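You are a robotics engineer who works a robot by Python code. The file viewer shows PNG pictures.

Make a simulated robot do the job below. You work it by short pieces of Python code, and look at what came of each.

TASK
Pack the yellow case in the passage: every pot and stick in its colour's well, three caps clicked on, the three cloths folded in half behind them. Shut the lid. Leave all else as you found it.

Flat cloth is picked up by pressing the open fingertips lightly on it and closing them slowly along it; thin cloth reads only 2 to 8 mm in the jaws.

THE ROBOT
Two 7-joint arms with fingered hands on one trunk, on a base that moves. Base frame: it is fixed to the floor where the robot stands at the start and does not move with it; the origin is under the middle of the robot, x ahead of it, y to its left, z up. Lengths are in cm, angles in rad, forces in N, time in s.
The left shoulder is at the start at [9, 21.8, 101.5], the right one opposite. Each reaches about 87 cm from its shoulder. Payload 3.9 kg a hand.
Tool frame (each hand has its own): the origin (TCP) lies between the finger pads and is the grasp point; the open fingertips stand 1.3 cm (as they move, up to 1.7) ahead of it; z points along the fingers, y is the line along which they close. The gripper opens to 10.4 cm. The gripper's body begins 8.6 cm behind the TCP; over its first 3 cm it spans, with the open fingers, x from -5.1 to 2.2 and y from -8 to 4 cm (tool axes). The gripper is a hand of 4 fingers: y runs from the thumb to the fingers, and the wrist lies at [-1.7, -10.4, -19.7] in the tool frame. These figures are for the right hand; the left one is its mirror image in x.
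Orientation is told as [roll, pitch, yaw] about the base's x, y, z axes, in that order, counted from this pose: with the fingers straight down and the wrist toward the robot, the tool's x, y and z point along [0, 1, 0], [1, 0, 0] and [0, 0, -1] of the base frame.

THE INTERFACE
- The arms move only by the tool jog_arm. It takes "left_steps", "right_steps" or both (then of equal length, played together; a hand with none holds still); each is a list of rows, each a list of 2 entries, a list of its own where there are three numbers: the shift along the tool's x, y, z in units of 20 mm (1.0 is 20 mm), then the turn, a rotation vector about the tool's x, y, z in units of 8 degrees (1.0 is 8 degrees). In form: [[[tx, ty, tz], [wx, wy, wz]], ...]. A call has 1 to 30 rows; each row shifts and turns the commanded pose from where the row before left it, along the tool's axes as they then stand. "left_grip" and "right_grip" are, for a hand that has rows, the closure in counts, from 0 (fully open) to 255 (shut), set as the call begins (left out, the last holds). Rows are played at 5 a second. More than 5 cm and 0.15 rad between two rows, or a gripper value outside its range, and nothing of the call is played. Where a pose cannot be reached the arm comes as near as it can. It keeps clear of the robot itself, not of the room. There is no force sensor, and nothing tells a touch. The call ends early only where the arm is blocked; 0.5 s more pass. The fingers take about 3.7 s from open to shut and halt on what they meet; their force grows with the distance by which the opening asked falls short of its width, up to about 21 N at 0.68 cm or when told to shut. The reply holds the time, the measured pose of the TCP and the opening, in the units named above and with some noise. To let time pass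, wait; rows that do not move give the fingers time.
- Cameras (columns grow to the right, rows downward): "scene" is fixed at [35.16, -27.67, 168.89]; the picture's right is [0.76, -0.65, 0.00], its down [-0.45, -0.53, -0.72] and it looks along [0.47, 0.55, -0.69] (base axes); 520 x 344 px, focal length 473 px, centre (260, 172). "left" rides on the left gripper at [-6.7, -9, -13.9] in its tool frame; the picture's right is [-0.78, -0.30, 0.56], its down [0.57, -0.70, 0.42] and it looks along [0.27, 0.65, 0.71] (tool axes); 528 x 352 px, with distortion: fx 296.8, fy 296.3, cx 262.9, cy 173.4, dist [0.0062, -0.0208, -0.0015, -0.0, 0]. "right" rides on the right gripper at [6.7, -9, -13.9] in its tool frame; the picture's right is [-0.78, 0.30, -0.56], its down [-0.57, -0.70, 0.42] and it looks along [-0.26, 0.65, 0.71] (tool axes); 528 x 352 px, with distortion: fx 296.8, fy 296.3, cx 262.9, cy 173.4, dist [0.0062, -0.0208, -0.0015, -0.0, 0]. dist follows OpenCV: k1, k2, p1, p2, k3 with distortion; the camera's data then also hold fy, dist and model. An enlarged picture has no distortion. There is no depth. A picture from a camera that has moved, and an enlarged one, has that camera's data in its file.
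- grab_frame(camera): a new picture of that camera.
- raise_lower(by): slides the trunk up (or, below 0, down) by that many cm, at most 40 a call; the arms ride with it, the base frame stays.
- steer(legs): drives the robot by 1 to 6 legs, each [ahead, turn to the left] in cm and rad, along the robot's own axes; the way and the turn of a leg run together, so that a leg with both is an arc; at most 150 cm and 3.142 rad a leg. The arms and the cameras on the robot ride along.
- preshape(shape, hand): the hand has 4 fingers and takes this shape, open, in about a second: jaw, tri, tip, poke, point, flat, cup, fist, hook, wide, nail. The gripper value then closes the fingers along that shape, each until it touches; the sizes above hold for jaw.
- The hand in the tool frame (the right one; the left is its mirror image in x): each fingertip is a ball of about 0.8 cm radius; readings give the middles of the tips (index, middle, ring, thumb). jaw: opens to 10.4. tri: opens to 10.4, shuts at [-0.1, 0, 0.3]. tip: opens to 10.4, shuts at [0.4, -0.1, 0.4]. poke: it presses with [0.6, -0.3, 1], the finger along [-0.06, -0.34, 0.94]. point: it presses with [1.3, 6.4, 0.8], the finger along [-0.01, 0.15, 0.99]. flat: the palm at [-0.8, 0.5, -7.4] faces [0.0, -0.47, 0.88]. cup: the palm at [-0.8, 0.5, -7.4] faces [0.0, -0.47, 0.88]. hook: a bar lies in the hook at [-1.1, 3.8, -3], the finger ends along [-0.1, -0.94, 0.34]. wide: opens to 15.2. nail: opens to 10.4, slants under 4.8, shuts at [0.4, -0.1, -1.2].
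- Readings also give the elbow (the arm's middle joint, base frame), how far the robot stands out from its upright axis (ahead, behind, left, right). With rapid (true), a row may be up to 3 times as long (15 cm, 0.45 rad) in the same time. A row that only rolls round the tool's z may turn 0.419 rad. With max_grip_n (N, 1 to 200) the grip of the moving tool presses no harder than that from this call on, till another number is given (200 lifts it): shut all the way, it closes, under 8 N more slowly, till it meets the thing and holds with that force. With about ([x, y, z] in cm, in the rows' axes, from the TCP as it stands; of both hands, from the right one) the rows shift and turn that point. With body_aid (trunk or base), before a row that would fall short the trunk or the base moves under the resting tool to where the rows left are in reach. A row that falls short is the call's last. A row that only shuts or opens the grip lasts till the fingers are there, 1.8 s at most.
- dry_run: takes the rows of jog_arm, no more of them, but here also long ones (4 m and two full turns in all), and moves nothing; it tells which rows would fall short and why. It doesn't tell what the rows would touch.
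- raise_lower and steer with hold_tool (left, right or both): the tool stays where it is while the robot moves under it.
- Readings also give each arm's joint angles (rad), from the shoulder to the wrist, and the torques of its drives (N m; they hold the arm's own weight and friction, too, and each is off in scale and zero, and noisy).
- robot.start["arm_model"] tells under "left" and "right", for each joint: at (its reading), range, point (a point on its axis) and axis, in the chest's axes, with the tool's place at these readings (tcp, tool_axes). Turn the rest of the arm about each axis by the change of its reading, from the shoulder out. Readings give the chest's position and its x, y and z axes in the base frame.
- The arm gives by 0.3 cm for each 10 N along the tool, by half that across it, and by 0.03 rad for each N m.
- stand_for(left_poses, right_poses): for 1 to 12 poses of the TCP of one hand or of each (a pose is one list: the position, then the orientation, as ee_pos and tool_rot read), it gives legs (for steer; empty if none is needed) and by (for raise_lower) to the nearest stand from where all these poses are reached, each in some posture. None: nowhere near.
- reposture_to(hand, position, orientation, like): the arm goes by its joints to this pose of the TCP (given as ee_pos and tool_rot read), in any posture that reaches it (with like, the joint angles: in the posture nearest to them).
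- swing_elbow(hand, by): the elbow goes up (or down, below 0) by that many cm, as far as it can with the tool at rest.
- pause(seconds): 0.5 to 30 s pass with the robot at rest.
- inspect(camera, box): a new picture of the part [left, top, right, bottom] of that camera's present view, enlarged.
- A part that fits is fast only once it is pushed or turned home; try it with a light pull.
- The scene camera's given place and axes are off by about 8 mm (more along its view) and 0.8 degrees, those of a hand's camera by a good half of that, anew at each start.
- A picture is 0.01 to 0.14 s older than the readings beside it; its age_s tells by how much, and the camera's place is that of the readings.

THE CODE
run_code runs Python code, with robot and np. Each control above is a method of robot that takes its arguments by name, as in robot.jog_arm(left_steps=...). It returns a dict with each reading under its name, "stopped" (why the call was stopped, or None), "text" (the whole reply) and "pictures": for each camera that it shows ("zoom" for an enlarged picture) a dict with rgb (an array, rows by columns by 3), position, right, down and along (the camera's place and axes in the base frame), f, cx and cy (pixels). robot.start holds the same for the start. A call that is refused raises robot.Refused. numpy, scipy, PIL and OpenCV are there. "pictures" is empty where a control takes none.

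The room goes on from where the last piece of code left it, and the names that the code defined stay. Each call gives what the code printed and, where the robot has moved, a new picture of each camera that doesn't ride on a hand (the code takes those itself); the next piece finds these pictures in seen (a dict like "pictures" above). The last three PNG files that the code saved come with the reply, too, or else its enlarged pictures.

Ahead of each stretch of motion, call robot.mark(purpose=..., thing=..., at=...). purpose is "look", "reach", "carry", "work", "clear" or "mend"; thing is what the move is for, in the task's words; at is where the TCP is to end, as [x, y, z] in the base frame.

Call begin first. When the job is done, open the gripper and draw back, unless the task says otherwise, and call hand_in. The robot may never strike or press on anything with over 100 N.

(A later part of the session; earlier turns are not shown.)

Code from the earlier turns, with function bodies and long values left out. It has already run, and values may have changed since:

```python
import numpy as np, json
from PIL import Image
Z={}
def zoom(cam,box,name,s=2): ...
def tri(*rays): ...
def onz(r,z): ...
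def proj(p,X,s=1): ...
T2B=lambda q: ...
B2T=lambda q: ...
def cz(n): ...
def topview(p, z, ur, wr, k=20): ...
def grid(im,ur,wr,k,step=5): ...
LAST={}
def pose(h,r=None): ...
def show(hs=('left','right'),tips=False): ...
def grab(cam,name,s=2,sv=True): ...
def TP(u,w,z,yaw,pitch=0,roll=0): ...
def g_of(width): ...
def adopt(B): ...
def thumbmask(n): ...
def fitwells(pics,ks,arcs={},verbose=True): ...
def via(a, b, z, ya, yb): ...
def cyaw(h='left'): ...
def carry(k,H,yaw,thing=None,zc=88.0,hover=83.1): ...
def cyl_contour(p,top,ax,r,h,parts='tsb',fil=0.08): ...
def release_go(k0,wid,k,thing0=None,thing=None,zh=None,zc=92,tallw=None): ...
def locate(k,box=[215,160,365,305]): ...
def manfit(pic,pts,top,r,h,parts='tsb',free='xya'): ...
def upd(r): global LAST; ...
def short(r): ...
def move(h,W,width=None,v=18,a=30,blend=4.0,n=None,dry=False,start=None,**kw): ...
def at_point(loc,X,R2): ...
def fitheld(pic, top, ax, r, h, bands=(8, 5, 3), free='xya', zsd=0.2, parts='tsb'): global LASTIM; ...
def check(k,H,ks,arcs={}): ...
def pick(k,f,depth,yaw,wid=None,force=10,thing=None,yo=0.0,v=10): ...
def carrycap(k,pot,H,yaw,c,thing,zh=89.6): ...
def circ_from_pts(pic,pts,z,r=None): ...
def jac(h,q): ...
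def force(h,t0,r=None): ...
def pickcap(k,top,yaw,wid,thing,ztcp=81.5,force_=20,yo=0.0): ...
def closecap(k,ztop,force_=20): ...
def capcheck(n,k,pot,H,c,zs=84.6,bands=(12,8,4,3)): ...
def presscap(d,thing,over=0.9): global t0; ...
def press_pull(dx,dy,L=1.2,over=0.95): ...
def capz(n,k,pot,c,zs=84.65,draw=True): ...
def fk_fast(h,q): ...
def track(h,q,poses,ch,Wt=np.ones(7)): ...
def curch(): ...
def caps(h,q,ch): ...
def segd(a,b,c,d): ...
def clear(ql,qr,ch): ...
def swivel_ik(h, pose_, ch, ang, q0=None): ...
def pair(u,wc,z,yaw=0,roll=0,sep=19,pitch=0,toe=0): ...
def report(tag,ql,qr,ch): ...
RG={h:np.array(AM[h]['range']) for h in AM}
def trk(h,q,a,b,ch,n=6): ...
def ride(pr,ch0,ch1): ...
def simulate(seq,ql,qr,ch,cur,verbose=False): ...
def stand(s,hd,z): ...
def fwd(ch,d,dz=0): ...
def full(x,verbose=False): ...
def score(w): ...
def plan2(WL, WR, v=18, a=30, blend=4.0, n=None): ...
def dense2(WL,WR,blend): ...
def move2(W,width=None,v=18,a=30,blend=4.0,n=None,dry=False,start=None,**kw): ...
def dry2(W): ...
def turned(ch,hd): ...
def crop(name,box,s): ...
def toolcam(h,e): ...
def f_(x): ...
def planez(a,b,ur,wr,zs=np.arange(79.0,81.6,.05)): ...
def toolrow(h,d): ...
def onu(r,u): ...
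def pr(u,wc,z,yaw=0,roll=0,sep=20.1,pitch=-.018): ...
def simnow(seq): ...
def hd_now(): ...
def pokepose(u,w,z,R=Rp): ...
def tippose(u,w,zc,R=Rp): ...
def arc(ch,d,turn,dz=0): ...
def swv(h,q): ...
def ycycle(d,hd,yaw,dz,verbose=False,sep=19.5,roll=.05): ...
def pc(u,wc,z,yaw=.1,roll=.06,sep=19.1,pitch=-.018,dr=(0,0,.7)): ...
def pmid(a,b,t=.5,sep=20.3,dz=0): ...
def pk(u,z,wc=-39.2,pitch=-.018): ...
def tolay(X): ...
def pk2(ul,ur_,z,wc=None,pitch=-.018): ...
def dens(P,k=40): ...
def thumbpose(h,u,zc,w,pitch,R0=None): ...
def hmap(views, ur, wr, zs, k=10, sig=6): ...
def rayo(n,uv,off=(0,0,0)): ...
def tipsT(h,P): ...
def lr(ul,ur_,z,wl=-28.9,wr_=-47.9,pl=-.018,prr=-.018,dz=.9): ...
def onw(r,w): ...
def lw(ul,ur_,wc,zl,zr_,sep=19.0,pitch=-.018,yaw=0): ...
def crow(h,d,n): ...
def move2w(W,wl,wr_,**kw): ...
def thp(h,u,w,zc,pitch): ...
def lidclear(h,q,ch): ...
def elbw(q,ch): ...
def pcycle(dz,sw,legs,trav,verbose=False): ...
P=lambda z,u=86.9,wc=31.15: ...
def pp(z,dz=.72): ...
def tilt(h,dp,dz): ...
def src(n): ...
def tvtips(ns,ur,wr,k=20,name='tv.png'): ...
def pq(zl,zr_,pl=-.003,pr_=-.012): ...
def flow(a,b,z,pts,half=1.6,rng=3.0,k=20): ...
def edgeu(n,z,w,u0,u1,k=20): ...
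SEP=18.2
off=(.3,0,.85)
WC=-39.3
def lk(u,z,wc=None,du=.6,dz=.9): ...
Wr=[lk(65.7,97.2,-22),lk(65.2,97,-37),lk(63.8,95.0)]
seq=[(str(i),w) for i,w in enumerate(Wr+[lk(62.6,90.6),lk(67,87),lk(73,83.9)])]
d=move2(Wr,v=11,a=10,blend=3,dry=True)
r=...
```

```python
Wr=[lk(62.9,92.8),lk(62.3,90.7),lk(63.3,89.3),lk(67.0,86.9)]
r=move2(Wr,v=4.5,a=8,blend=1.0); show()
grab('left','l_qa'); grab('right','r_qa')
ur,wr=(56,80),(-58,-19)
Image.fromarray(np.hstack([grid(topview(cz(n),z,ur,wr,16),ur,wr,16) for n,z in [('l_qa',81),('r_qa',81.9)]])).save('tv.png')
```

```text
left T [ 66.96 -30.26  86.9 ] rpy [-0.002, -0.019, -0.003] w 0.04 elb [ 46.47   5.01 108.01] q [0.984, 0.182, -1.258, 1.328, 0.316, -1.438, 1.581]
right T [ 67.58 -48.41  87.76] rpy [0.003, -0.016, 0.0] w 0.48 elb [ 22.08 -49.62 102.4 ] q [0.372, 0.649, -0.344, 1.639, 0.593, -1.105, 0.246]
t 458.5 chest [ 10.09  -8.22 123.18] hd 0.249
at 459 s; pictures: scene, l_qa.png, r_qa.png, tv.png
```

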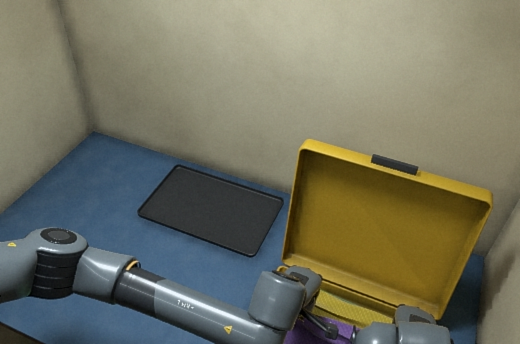

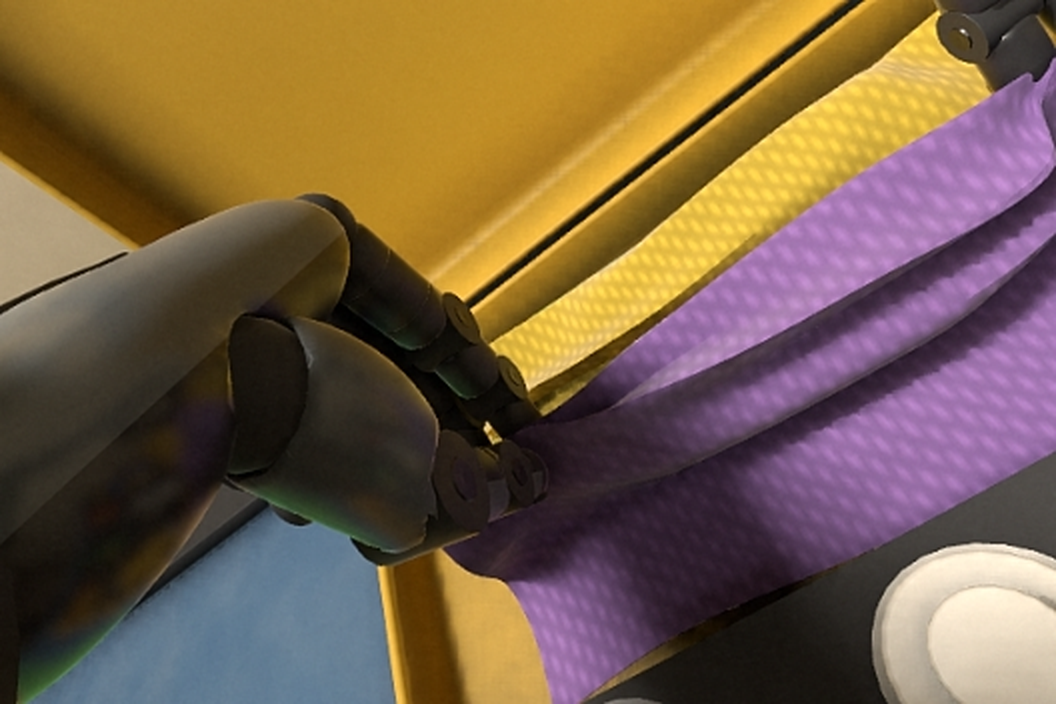

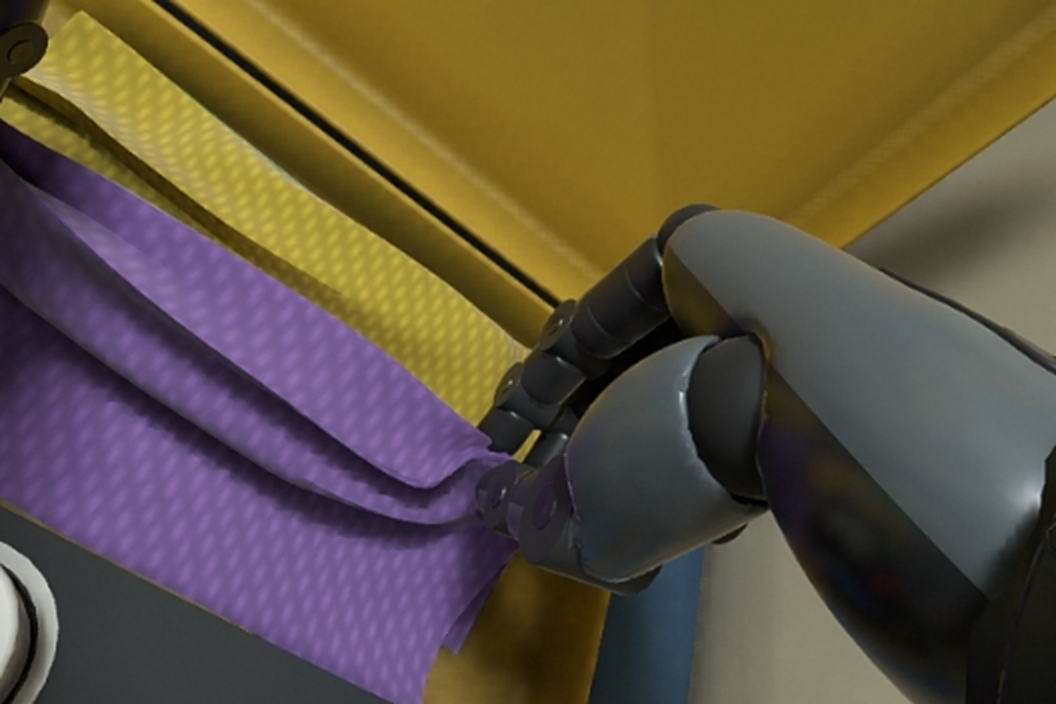

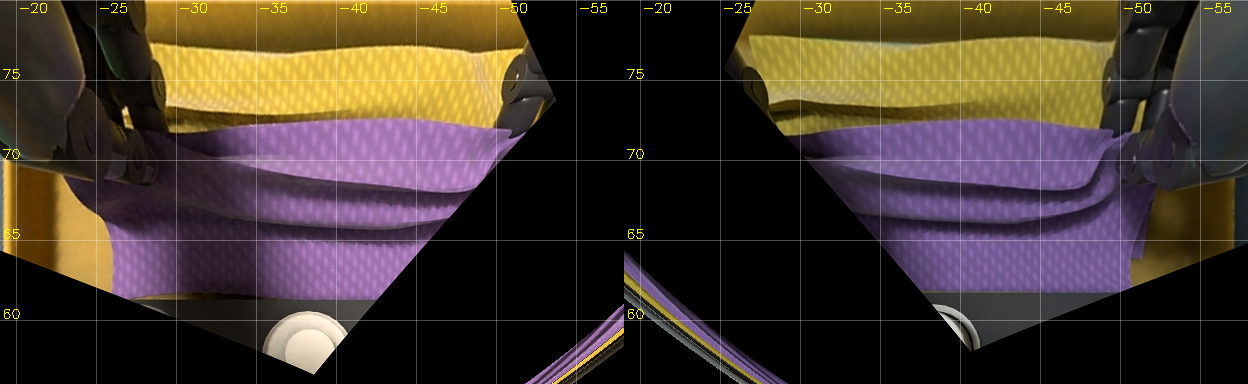

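```python
TL0,TR0=np.array(LAST['left_joint torques']),np.array(LAST['right_joint torques'])
r=move2([lk(70.6,85.3),lk(73.1,83.9)],v=5,a=8,blend=2); show(); print(force('left',TL0),force('right',TR0))
grab('left','l_qb'); grab('right','r_qb')
Image.fromarray(np.hstack([grid(topview(cz(n),z,ur,wr,16),ur,wr,16) for n,z in [('l_qb',81.3),('r_qb',82.2)]])).save('tv.png')
```

```text
left T [ 73.   -30.21  83.96] rpy [-0.002, -0.019, -0.005] w 0.04 elb [ 46.11   2.19 108.91] q [1.04, 0.091, -1.26, 0.995, 0.361, -1.218, 1.503]
right T [ 73.65 -48.41  84.79] rpy [-0.003, -0.018, 0.002] w 0.48 elb [ 27.89 -47.29 103.71] q [0.562, 0.548, -0.424, 1.297, 0.595, -0.979, 0.18]
t 460.9 chest [ 10.1   -8.21 123.18] hd 0.249
[-1.81  0.22  0.95] [ 0.52 -0.97 -2.36]
at 461 s; pictures: scene, l_qb.png, r_qb.png, tv.png
```

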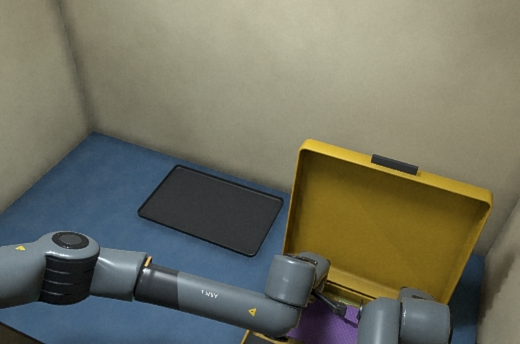

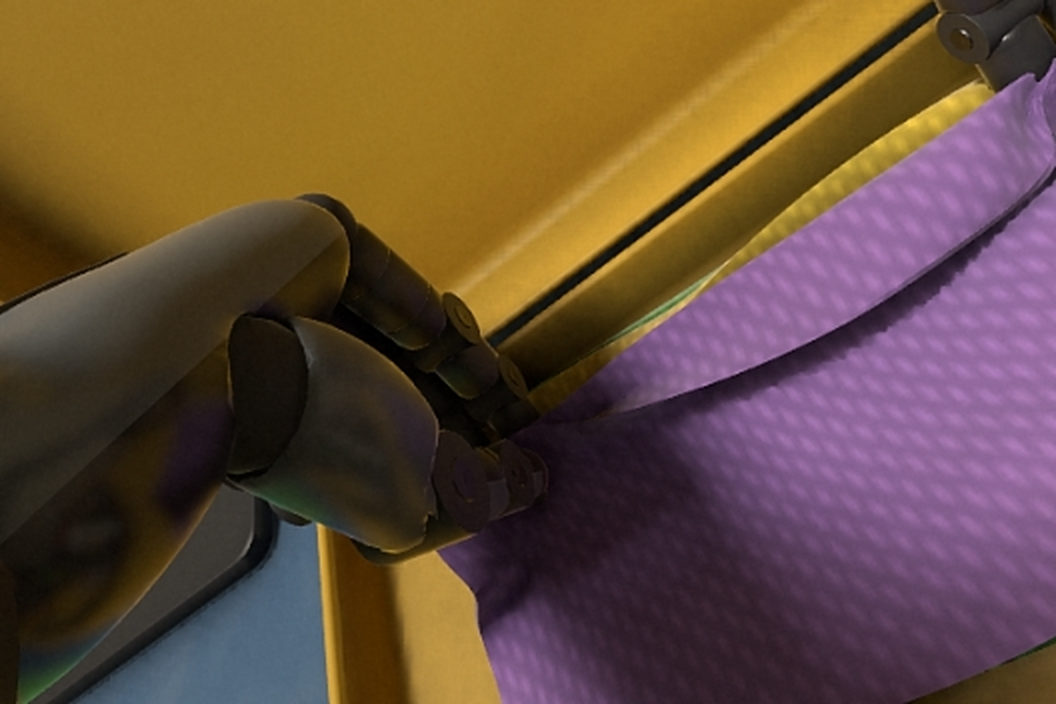

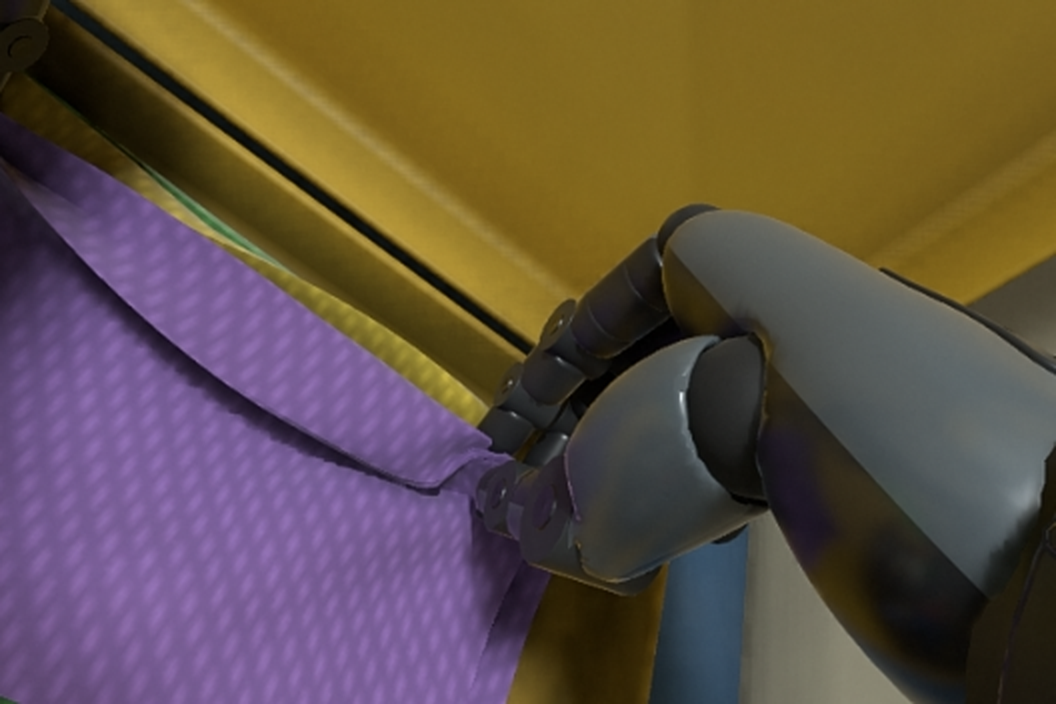

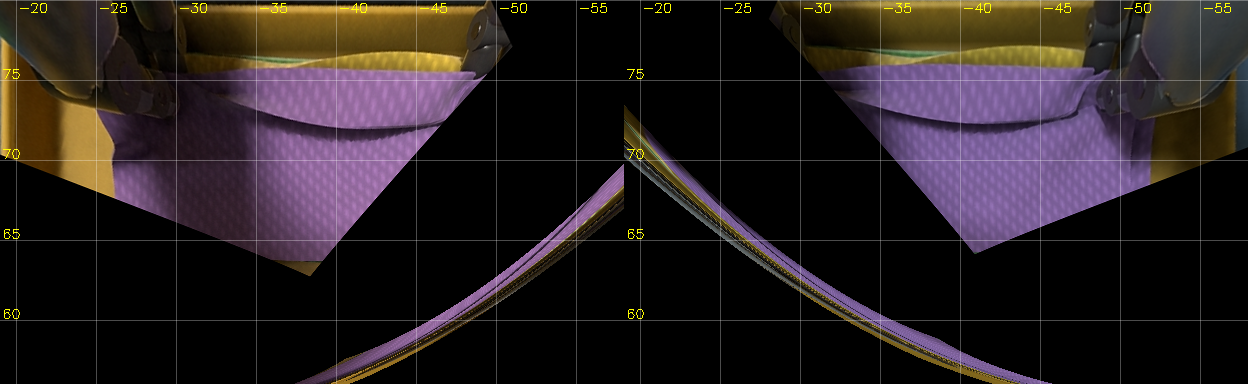

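```python
robot.mark(purpose='clear',thing='purple cloth',at=[float(x) for x in T2B([65.6,-38.8,94.3])])
r=upd(robot.jog_arm(left_steps=crow('left',[-.1,0,.2],4),right_steps=crow('right',[-.1,0,.2],4),left_grip=g_of(2.0),right_grip=g_of(2.0)))
print(LAST['left_width'],LAST['right_width'])
grab('left','l_qc',sv=False); grab('right','r_qc',sv=False)
r=move2([lk(72.7,87.8),lw(65.5,65.8,-38.8,94,94.8,sep=19.5)],v=12,a=20,blend=3); show()
grab('left','l_qd'); grab('right','r_qd')
Image.fromarray(np.vstack([grid(topview(cz(n),z,ur,wr,22),ur,wr,22) for n,z in [('l_qd',81.3),('r_qd',82.2)]])).save('tv.png')
```

```text
2.16 1.92
left T [ 65.56 -29.03  94.02] rpy [-0.002, -0.019, -0.003] w 2.16 elb [ 47.9    6.76 109.61] q [1.023, 0.262, -1.175, 1.55, 0.368, -1.616, 1.553]
right T [ 65.7  -48.63  94.86] rpy [0.005, -0.017, 0.0] w 1.92 elb [ 21.47 -51.33 103.7 ] q [0.368, 0.717, -0.253, 1.813, 0.66, -1.274, 0.276]
t 465.5 chest [ 10.09  -8.2  123.17] hd 0.249
at 465 s; pictures: scene, l_qd.png, r_qd.png, tv.png
```

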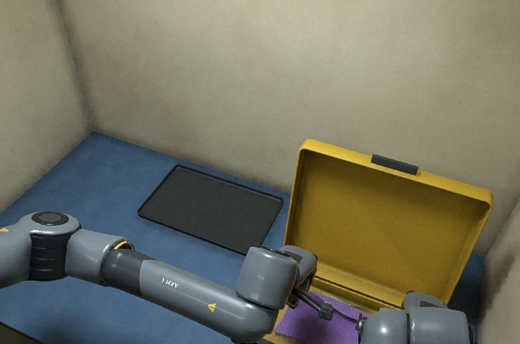

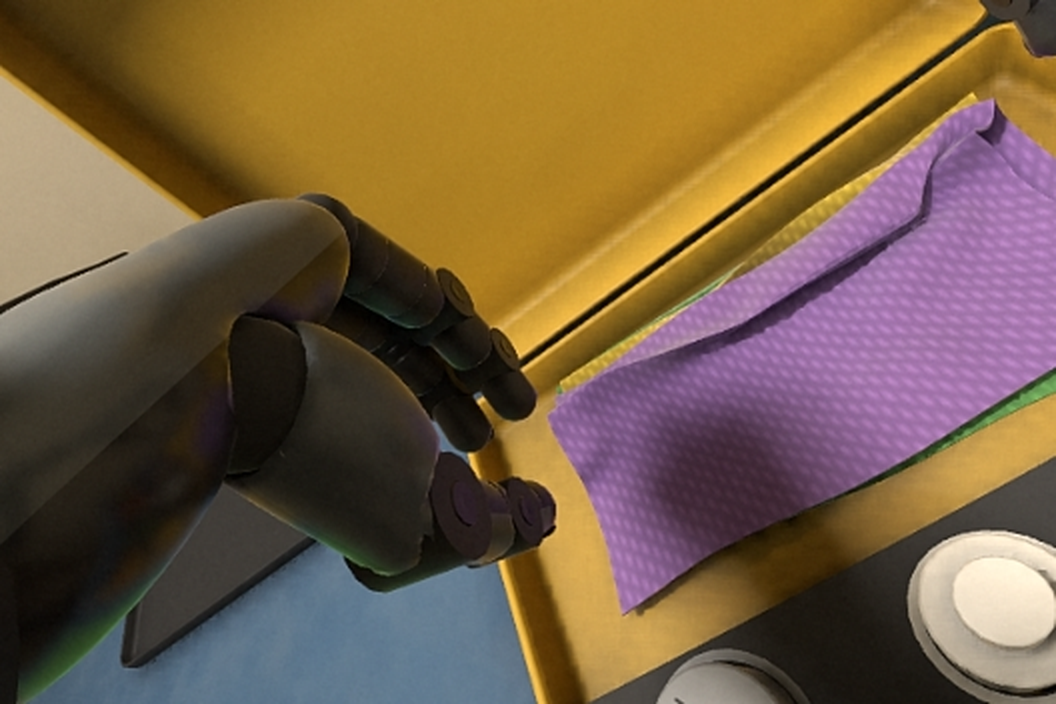

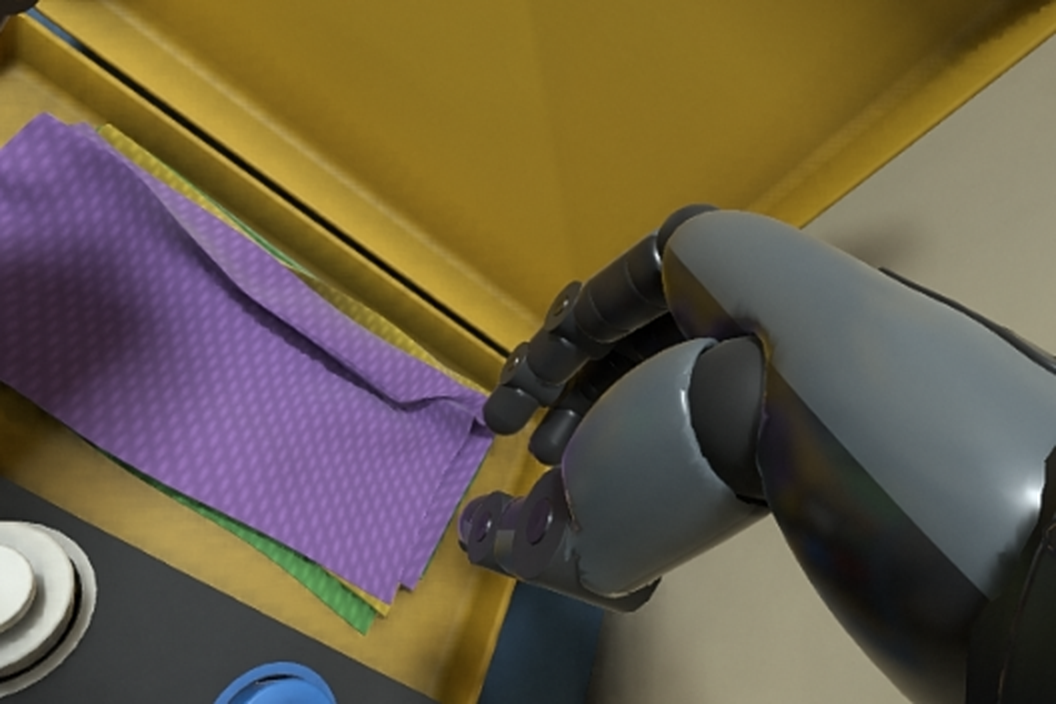

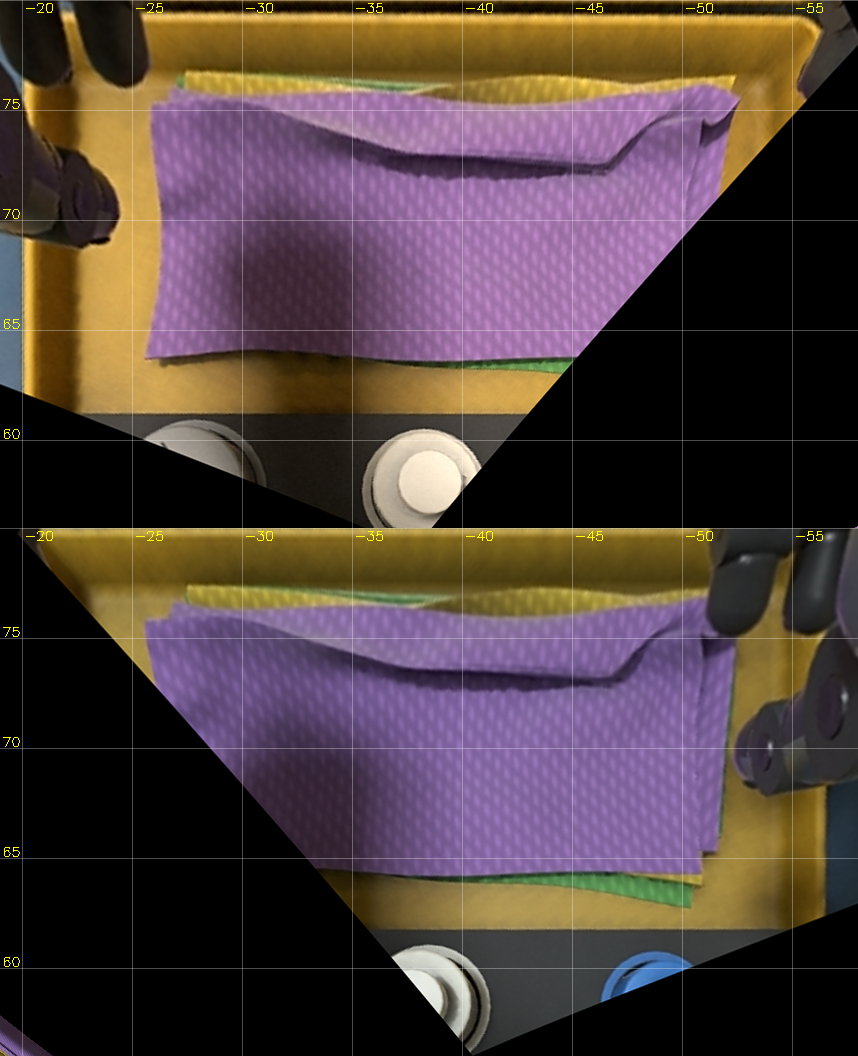

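```python
zoom('left',[260,180,400,320],'l_qdz'); zoom('right',[140,180,270,330],'r_qdz'); zoom('scene',[265,280,375,344],'s_qdz')
ur,wr=(61,79),(-55,-23); zs=np.arange(80.0,85,.1)
H,C=hmap([('l_qd',(0,0,0)),('r_qd',(.6,0,.9))],ur,wr,zs,sig=5)
print('     ',' '.join(f'{w:5d}' for w in range(-27,-52,-2)))
for u in range(77,62,-1):
    print(u,'  ',' '.join((f'{H[int((ur[1]-u)*10),int((wr[1]-w)*10)]:5.1f}' if C[int((ur[1]-u)*10),int((wr[1]-w)*10)]>.6 else '    .') for w in range(-27,-52,-2)))
```

```text
-27   -29   -31   -33   -35   -37   -39   -41   -43   -45   -47   -49   -51
77     80.8  80.3  80.1  80.2  82.0  82.0  81.7  80.0  80.3  80.1  80.1  81.7     .
76     81.1  84.0  84.1  80.8  83.1  83.1  80.3  80.3  80.4  80.5  80.6  82.0     .
75        .  84.9  81.8  81.3  81.1  80.9  80.8  80.8  80.8  80.9  80.8  81.4  80.7
74     82.1  81.8  82.3  81.9  81.7  81.2  81.1  81.0  81.0  80.9  80.6  81.3  80.9
73        .  80.4  80.0  82.6  82.1  81.6  81.4  80.9  80.9  80.9  80.4     .     .
72        .  80.0  84.9  83.6  82.8  82.4  82.5  82.0  81.7  81.6  80.0     .     .
71        .     .     .     .  83.5     .  83.8  83.3  83.0  82.7     .     .     .
70        .     .  83.4     .  83.2  83.0  84.9  82.8  83.1  83.4     .     .     .
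69        .     .     .  82.9  82.9  82.8  82.9  82.8  83.2     .  82.7     .     .
68        .     .     .  82.9  82.8  82.8  82.8  82.9  83.0  82.7     .     .     .
67        .     .     .  83.0  82.9  82.9  82.9  83.0  82.9  82.8     .     .     .
66        .     .     .     .     .  83.0  83.1  83.2  82.9     .     .     .     .
65        .     .     .     .  80.0  80.0  83.2  83.3  83.1     .     .     .     .
64        .     .     .     .  80.0  80.0  80.0  83.3  83.1     .     .     .     .
63        .     .     .     .     .  80.1  80.1  83.0  82.5     .     .     .     .
at 465 s; pictures: l_qdz.png, r_qdz.png, s_qdz.png
```

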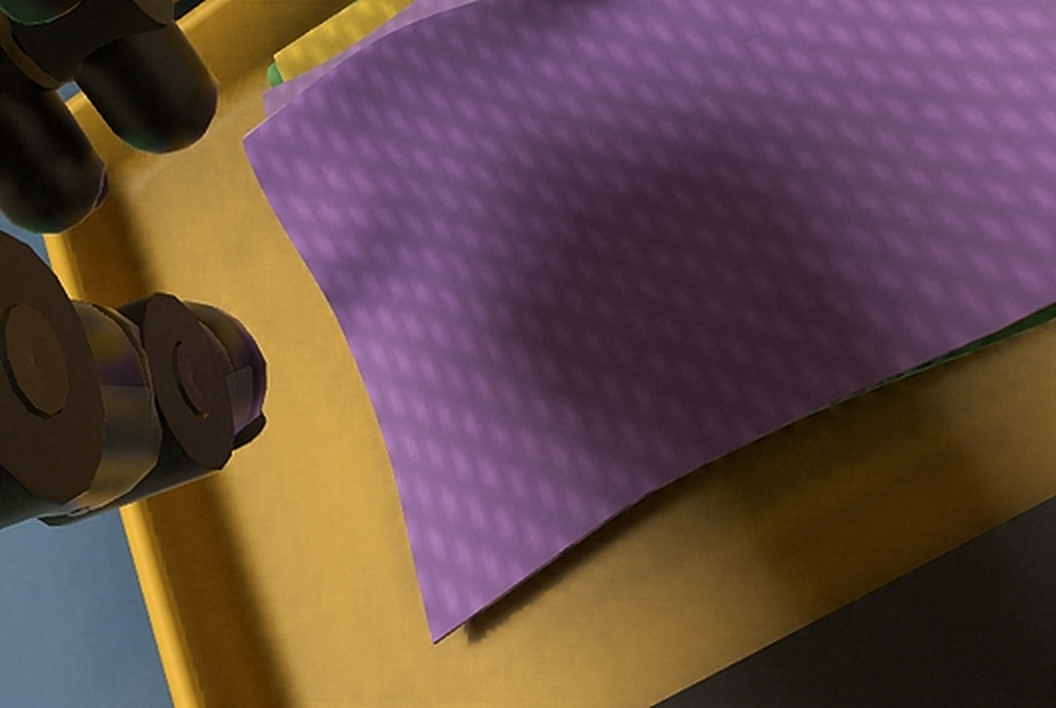

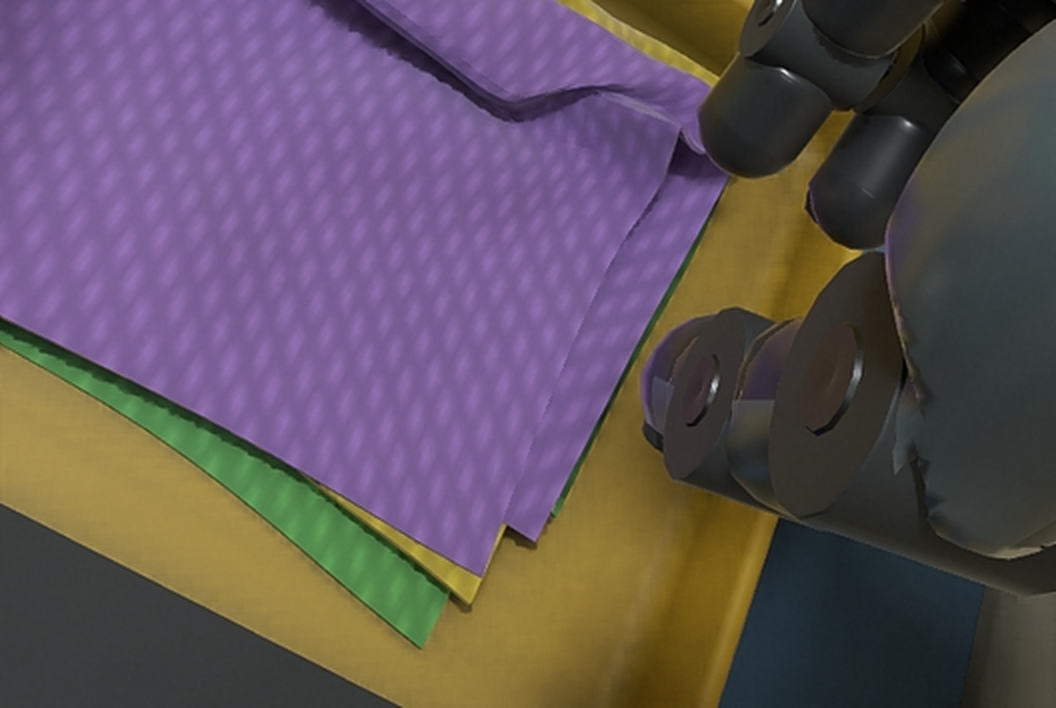

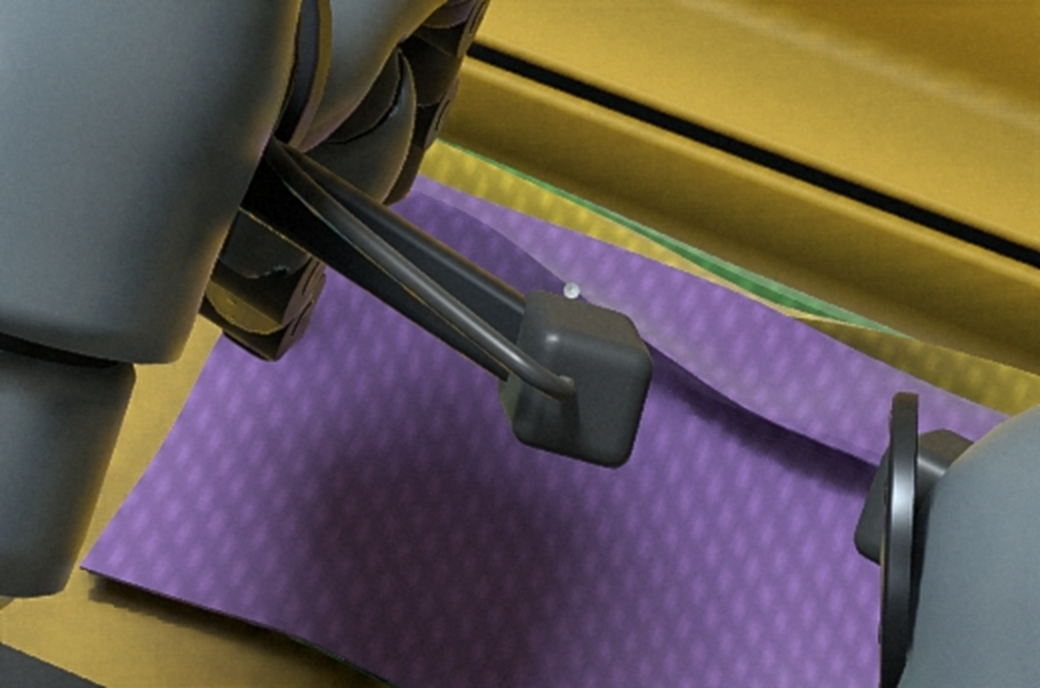

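```python
zoom('scene',[350,135,440,195],'s_h');zoom('scene',[270,120,510,344],'s_lid')
# earlier hand-camera pictures that saw the handle or the case front
Hc=T2B([84.7,-38.5,114]); Fc=T2B([47.9,-38.5,82])
for nm,X in(('handle',Hc),('front',Fc)):
    out=[]
    for n in Z:
        if n[0] not in 'lr': continue
        try: c=cz(n)
        except Exception: continue
        d=X-np.array(c['position']); 
        if d@np.array(c['along'])<3: continue
        uv=proj(c,X)[0]; h,w=np.asarray(c['rgb']).shape[:2]
        ang=np.arccos(d@np.array(c['along'])/np.linalg.norm(d))
        if ang<.85 and 10<uv[0]<w-10 and 10<uv[1]<h-10: out.append((n,B2T(c['position']).round(0).tolist(),uv.round(0).tolist()))
    print(nm,len(out)); [print('  ',o) for o in out[:25]]
```

```text
handle 2
   ('r2', [66.0, -28.0, 146.0], [212.0, 202.0])
   ('r2_lid', [66.0, -28.0, 146.0], [358.0, 130.0])
front 20
   ('r_w', [37.0, -34.0, 131.0], [221.0, 260.0])
   ('right0', [37.0, -34.0, 131.0], [94.0, 259.0])
   ('r_u', [37.0, -34.0, 131.0], [198.0, 155.0])
   ('r1', [37.0, -34.0, 146.0], [81.0, 277.0])
   ('r1_w', [37.0, -34.0, 146.0], [192.0, 247.0])
   ('l6', [46.0, -33.0, 102.0], [437.0, 246.0])
   ('l6_a', [46.0, -33.0, 102.0], [502.0, 229.0])
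   ('l7_a', [47.0, -33.0, 101.0], [504.0, 216.0])
   ('l8_a', [47.0, -33.0, 98.0], [494.0, 193.0])
   ('l9_a', [47.0, -33.0, 98.0], [493.0, 192.0])
   ('l12', [40.0, -24.0, 101.0], [376.0, 100.0])
   ('l22', [40.0, -28.0, 101.0], [327.0, 180.0])
   ('l22_a', [40.0, -28.0, 101.0], [336.0, 78.0])
   ('l23_a', [40.0, -28.0, 99.0], [313.0, 51.0])
   ('l24_a', [40.0, -28.0, 99.0], [312.0, 49.0])
   ('l34', [41.0, -37.0, 102.0], [353.0, 322.0])
   ('l39', [46.0, -22.0, 101.0], [394.0, 96.0])
   ('l44_a', [41.0, -28.0, 104.0], [438.0, 73.0])
   ('l49_a', [41.0, -28.0, 100.0], [335.0, 61.0])
   ('l72', [47.0, -32.0, 109.0], [485.0, 253.0])
at 465 s; pictures: s_h.png, s_lid.png
```

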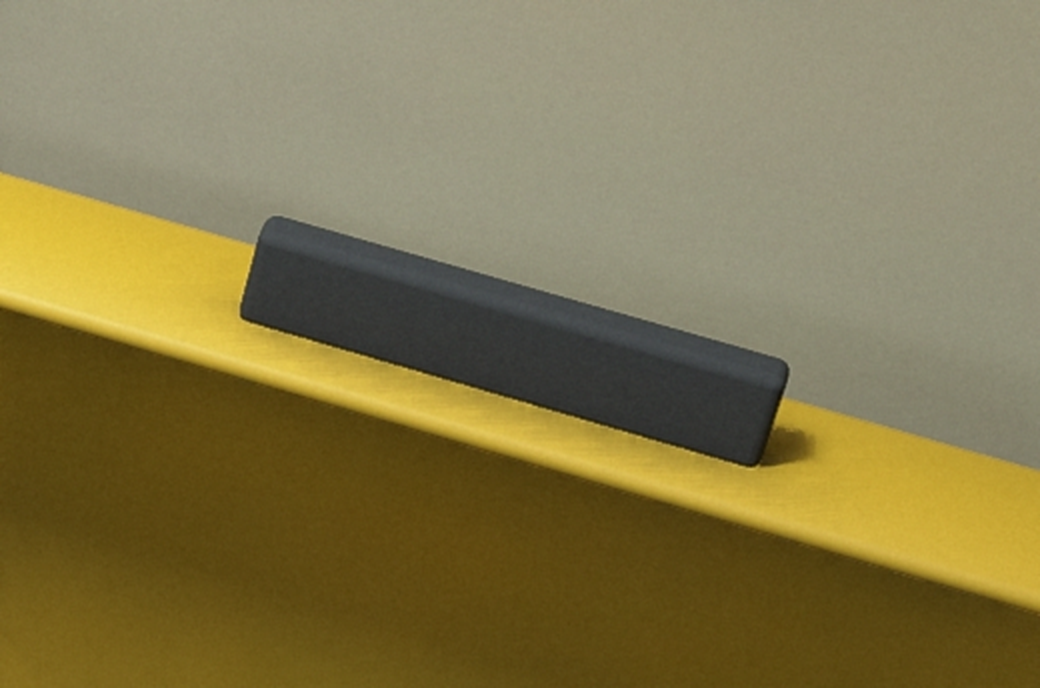

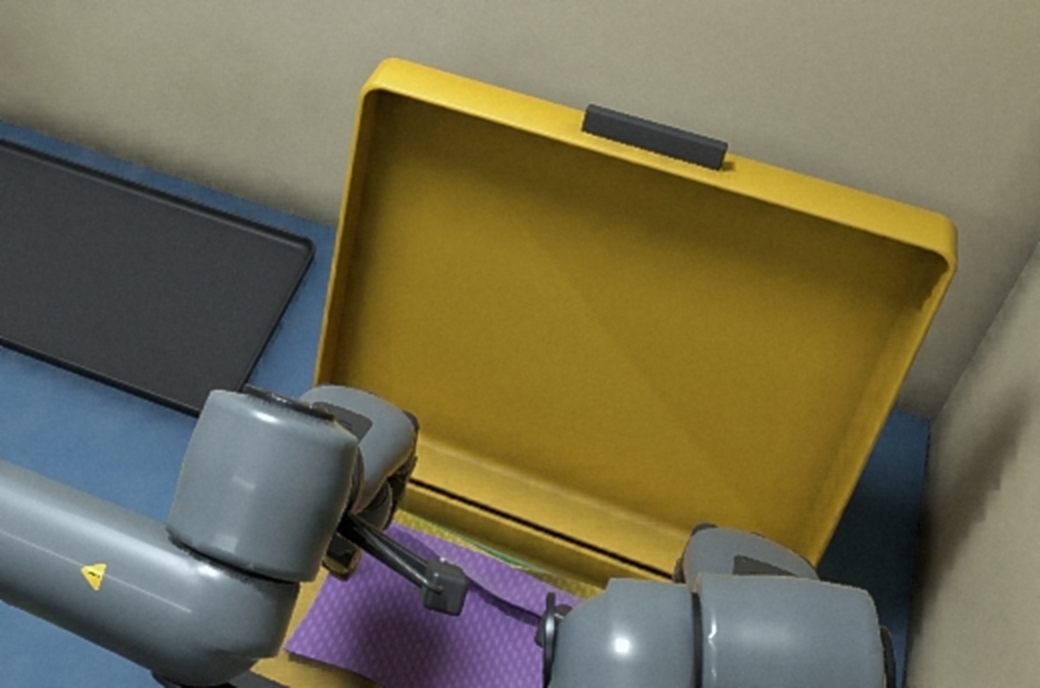

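```python
HG=np.array([78.7,84.3]); LL=30.0; WL=-38.6
def lidp(th,r,n,pitch,w=None,yaw=0):
    t=np.radians(th); x=HG+r*np.array([np.cos(t),np.sin(t)])+n*np.array([np.sin(t),-np.cos(t)])
    return TP(x[0],WL if w is None else w,x[1],yaw,pitch,0)
Lrest=TP(50,6,99,-.1,-.3,0)
sched=[(81,-.1),(100,-.25),(120,-.45),(140,-.7),(160,-.95),(172,-1.08),(180,-1.15)]
for yaw in (0,-.15):
    pre=[('a',(TP(60,-14,98,0,-.1,0),TP(67,-46,106,yaw,-.08,0))),('b',(TP(54,-2,99,-.05,-.2,0),TP(75,-41,117.5,yaw,-.1,0))),('c',(Lrest,lidp(81,LL+5,1.5,-.1,yaw=yaw)))]
    seq=pre+[(str(t),(Lrest,lidp(t,LL-1.5,1.5,p,yaw=yaw))) for t,p in sched]+[('out',(Lrest,lidp(180,LL+6,4,-1.1,yaw=yaw)))]
    print('yaw',yaw); simnow(seq)
print(RG['right'])
```

```text
yaw 0
a        wallL=18.7 wallR=4.2 arms=17.2 low=99.0 bodyL=8.8 bodyR=9.6 jl=0.22 jr=0.55 err=-0.0 
        L [ 0.77  0.71 -1.11  2.23  0.26 -1.79  1.57] [ 46.  22. 108.] R [ 0.53  0.74 -0.21  1.92  0.7  -1.46  0.36] [ 25. -52. 107.] tcp [ 60. -14.  98.] [ 67. -46. 106.]
b        wallL=5.3 wallR=7.6 arms=29.0 low=105.6 bodyL=7.9 bodyR=8.6 jl=-0.16 jr=0.45 err=-0.0 
        L [ 0.43  1.21 -1.05  2.67  0.04 -1.61  1.6 ] [ 37.  35. 113.] R [ 0.99  0.64 -0.33  1.6   0.73 -1.56  0.4 ] [ 36. -49. 114.] tcp [54. -2. 99.] [ 75. -41. 118.]
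c        wallL=1.2 wallR=14.9 arms=32.1 low=105.5 bodyL=9.0 bodyR=6.9 jl=-0.32 jr=0.44 err=-0.0 
        L [-0.    1.94 -0.92  2.83 -0.33 -1.15  2.03] [ 29.  39. 131.] R [ 1.35  0.46 -0.49  0.94  0.74 -1.32  0.28] [ 42. -41. 122.] tcp [50.  6. 99.] [ 86. -39. 119.]
81       wallL=1.2 wallR=13.2 arms=32.2 low=105.5 bodyL=9.0 bodyR=7.2 jl=-0.32 jr=0.48 err=-0.0 
        L [-0.    1.94 -0.92  2.83 -0.33 -1.15  2.03] [ 29.  39. 131.] R [ 1.18  0.47 -0.49  1.1   0.68 -1.28  0.33] [ 40. -43. 117.] tcp [50.  6. 99.] [ 85. -39. 112.]
100      wallL=1.2 wallR=7.5 arms=32.5 low=102.0 bodyL=9.0 bodyR=8.6 jl=-0.32 jr=0.64 err=-0.0 
        L [-0.    1.94 -0.92  2.83 -0.33 -1.15  2.03] [ 29.  39. 131.] R [ 0.8   0.62 -0.38  1.76  0.56 -1.36  0.49] [ 32. -49. 110.] tcp [50.  6. 99.] [ 75. -39. 113.]
120      wallL=1.2 wallR=5.6 arms=31.5 low=95.4 bodyL=9.0 bodyR=9.4 jl=-0.32 jr=0.29 err=-0.0 
        L [-0.    1.94 -0.92  2.83 -0.33 -1.15  2.03] [ 29.  39. 131.] R [ 0.35  0.69 -0.29  2.22  0.35 -1.21  0.56] [ 21. -51. 103.] tcp [50.  6. 99.] [ 66. -39. 110.]
140      wallL=1.2 wallR=10.7 arms=28.5 low=91.1 bodyL=9.0 bodyR=8.8 jl=-0.32 jr=0.11 err=-0.0 
        L [-0.    1.94 -0.92  2.83 -0.33 -1.15  2.03] [ 29.  39. 131.] R [-0.22  0.58 -0.27  2.41 -0.05 -0.71  0.55] [  6. -45.  99.] tcp [50.  6. 99.] [ 58. -39. 104.]
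160      wallL=1.2 wallR=18.2 arms=30.8 low=91.2 bodyL=9.0 bodyR=6.0 jl=-0.32 jr=0.12 err=-0.0 
        L [-0.    1.94 -0.92  2.83 -0.33 -1.15  2.03] [ 29.  39. 131.] R [-0.6   0.27 -0.26  2.21 -0.29  0.02  0.41] [ -4. -34.  99.] tcp [50.  6. 99.] [ 52. -39.  95.]
172      wallL=1.2 wallR=18.2 arms=32.5 low=83.3 bodyL=9.0 bodyR=4.9 jl=-0.32 jr=0.33 err=-0.0 
        L [-0.    1.94 -0.92  2.83 -0.33 -1.15  2.03] [ 29.  39. 131.] R [-0.64  0.15 -0.24  1.98 -0.26  0.4   0.3 ] [ -4. -30.  99.] tcp [50.  6. 99.] [ 51. -39.  90.]
180      wallL=1.2 wallR=18.2 arms=32.5 low=78.2 bodyL=9.0 bodyR=4.7 jl=-0.32 jr=0.51 err=-0.0 
        L [-0.    1.94 -0.92  2.83 -0.33 -1.15  2.03] [ 29.  39. 131.] R [-0.59  0.11 -0.22  1.79 -0.22  0.6   0.23] [ -2. -30.  98.] tcp [50.  6. 99.] [ 50. -39.  86.]
out      wallL=1.2 wallR=18.2 arms=32.4 low=81.5 bodyL=9.0 bodyR=4.7 jl=-0.32 jr=0.30 err=-0.0 
        L [-0.    1.94 -0.92  2.83 -0.33 -1.15  2.03] [ 29.  39. 131.] R [-0.85  0.18 -0.22  2.01 -0.25  0.61  0.28] [ -9. -29. 103.] tcp [50.  6. 99.] [ 43. -39.  88.]
yaw -0.15
a        wallL=18.7 wallR=4.9 arms=16.2 low=98.6 bodyL=8.8 bodyR=9.4 jl=0.22 jr=0.50 err=-0.0 
        L [ 0.77  0.71 -1.11  2.23  0.26 -1.79  1.57] [ 46.  22. 108.] R [ 0.54  0.71 -0.24  1.93  0.58 -1.51  0.51] [ 26. -51. 106.] tcp [ 60. -14.  98.] [ 67. -46. 106.]
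b        wallL=5.3 wallR=8.4 arms=28.6 low=105.6 bodyL=7.9 bodyR=8.4 jl=-0.16 jr=0.39 err=-0.0 
        L [ 0.43  1.21 -1.05  2.67  0.04 -1.61  1.6 ] [ 37.  35. 113.] R [ 0.99  0.61 -0.36  1.61  0.61 -1.61  0.54] [ 36. -48. 114.] tcp [54. -2. 99.] [ 75. -41. 118.]
c        wallL=1.2 wallR=15.5 arms=31.8 low=105.5 bodyL=9.0 bodyR=6.7 jl=-0.32 jr=0.43 err=-0.0 
        L [-0.    1.94 -0.92  2.83 -0.33 -1.15  2.03] [ 29.  39. 131.] R [ 1.35  0.43 -0.51  0.96  0.62 -1.36  0.45] [ 42. -41. 122.] tcp [50.  6. 99.] [ 86. -39. 119.]
81       wallL=1.2 wallR=13.9 arms=32.0 low=105.5 bodyL=9.0 bodyR=7.0 jl=-0.32 jr=0.49 err=-0.0 
        L [-0.    1.94 -0.92  2.83 -0.33 -1.15  2.03] [ 29.  39. 131.] R [ 1.18  0.45 -0.51  1.11  0.57 -1.32  0.5 ] [ 40. -42. 117.] tcp [50.  6. 99.] [ 85. -39. 112.]
100      wallL=1.2 wallR=8.2 arms=32.4 low=101.9 bodyL=9.0 bodyR=8.3 jl=-0.32 jr=0.58 err=-0.0 
        L [-0.    1.94 -0.92  2.83 -0.33 -1.15  2.03] [ 29.  39. 131.] R [ 0.81  0.6  -0.42  1.76  0.43 -1.43  0.64] [ 33. -48. 109.] tcp [50.  6. 99.] [ 75. -39. 113.]
120      wallL=1.2 wallR=5.8 arms=29.2 low=95.6 bodyL=9.0 bodyR=9.2 jl=-0.32 jr=0.30 err=-0.0 
        L [-0.    1.94 -0.92  2.83 -0.33 -1.15  2.03] [ 29.  39. 131.] R [ 0.38  0.69 -0.37  2.22  0.18 -1.3   0.73] [ 22. -50. 103.] tcp [50.  6. 99.] [ 66. -39. 110.]
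140      wallL=1.2 wallR=9.3 arms=26.5 low=91.7 bodyL=9.0 bodyR=9.2 jl=-0.32 jr=0.13 err=-0.0 
        L [-0.    1.94 -0.92  2.83 -0.33 -1.15  2.03] [ 29.  39. 131.] R [-0.17  0.64 -0.38  2.38 -0.36 -0.82  0.86] [  7. -47.  99.] tcp [50.  6. 99.] [ 58. -39. 104.]
160      wallL=1.2 wallR=21.1 arms=28.6 low=88.8 bodyL=9.0 bodyR=1.1 jl=-0.32 jr=0.16 err=-0.0 
        L [-0.    1.94 -0.92  2.83 -0.33 -1.15  2.03] [ 29.  39. 131.] R [-0.65 -0.05 -0.2   2.13 -1.01  0.12  0.91] [ -2. -25.  98.] tcp [50.  6. 99.] [ 52. -39.  95.]
172      wallL=1.2 wallR=21.2 arms=29.6 low=81.7 bodyL=9.0 bodyR=-6.0 jl=-0.32 jr=0.07 err=-0.0 
        L [-0.    1.94 -0.92  2.83 -0.33 -1.15  2.03] [ 29.  39. 131.] R [-0.68 -0.33 -0.06  1.9  -0.87  0.56  0.6 ] [  1. -18.  99.] tcp [50.  6. 99.] [ 51. -39.  90.]
180      wallL=1.2 wallR=21.2 arms=29.3 low=76.9 bodyL=9.0 bodyR=-6.0 jl=-0.32 jr=0.04 err=-0.0 
        L [-0.    1.94 -0.92  2.83 -0.33 -1.15  2.03] [ 29.  39. 131.] R [-0.61 -0.36  0.03  1.72 -0.77  0.75  0.47] [  3. -18.  99.] tcp [50.  6. 99.] [ 50. -39.  86.]
out      wallL=1.2 wallR=21.2 arms=28.9 low=79.9 bodyL=9.0 bodyR=-6.0 jl=-0.32 jr=0.04 err=-0.0 
        L [-0.    1.94 -0.92  2.83 -0.33 -1.15  2.03] [ 29.  39. 131.] R [-0.89 -0.34 -0.04  1.94 -0.81  0.77  0.57] [ -3. -16. 103.] tcp [50.  6. 99.] [ 43. -39.  88.]
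[[-1.15  2.97]
 [-0.4   2.57]
 [-2.57  2.57]
 [ 0.03  2.51]
 [-2.86  2.86]
 [-2.01  2.01]
 [-3.    3.  ]]
at 465 s; pictures: none, as the robot has not moved
```

```python
Lrest=TP(65,-5,100,0,-.1,0)
sched=[(81,-.1),(100,-.22),(120,-.38),(140,-.6),(160,-.9),(172,-1.05),(180,-1.12)]
Wl=[(TP(65.3,-21,97,0,-.04,0),TP(68,-45.5,107,0,-.05,0)),(TP(65,-12,99,0,-.07,0),TP(75.5,-40.5,118.8,0,-.1,0)),(Lrest,lidp(81,LL+6,1.3,-.1))]
seq=[(str(i),w) for i,w in enumerate(Wl)]+[(str(t),(Lrest,lidp(t,LL-1.5,1.5,p))) for t,p in sched]
w,*_=simulate(seq,np.array(LAST['left_joint angles']),np.array(LAST['right_joint angles']),curch(),(pose('left'),pose('right')))
print({k:round(float(v),2) for k,v in w.items()})
robot.mark(purpose='reach',thing='lid',at=[float(x) for x in lidp(81,LL-1.5,1.5,-.1)[0]])
d=move2(Wl,v=20,a=28,blend=4,dry=True); print(d['text'][:25])
if d['text'].startswith('every') and w['jr']>0.08 and w['jl']>.05:
    r=move2(Wl,v=20,a=28,blend=4,right_grip=g_of(6.2),left_grip=g_of(6.2)); show(tips=True)
    grab('right','r_h1'); grab('left','l_h1',sv=False); zoom('scene',[320,80,470,200],'s_h1')
```

```text
{'wallL': 10.86, 'wallR': 4.5, 'arms': 10.7, 'low': 78.9, 'bodyL': 7.3, 'bodyR': 4.79, 'jl': 0.21, 'jr': 0.09, 'err': -0.0}
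every row is in reach
lef
left T [64.86 -5.04 99.97] rpy [-0.002, -0.101, 0.005] w 6.0 elb [ 42.5   29.35 111.3 ] q [0.641, 0.991, -0.883, 2.307, 0.382, -1.609, 1.428]
   tips [[-0.97, 3.88, 0.42], [1.09, 3.85, 0.38], [3.03, -0.63, -5.43], [0.01, -4.03, 0.26]] tq [10.74, 5.08, 7.99, 4.53, -1.51, 0.1, 0.0]
right T [ 85.69 -38.57 119.61] rpy [-0.003, -0.103, 0.0] w 6.24 elb [ 41.78 -41.05 122.72] q [1.375, 0.454, -0.48, 0.929, 0.735, -1.333, 0.269]
   tips [[0.97, 3.84, 0.4], [-1.08, 3.95, 0.36], [-3.01, -0.68, -5.42], [-0.01, -3.92, 0.23]] tq [24.7, 7.91, 2.84, 8.48, -1.37, 0.8, -0.01]
t 468.6 chest [ 10.09  -8.18 123.06] hd 0.249
at 469 s; pictures: scene, r_h1.png, s_h1.png
```

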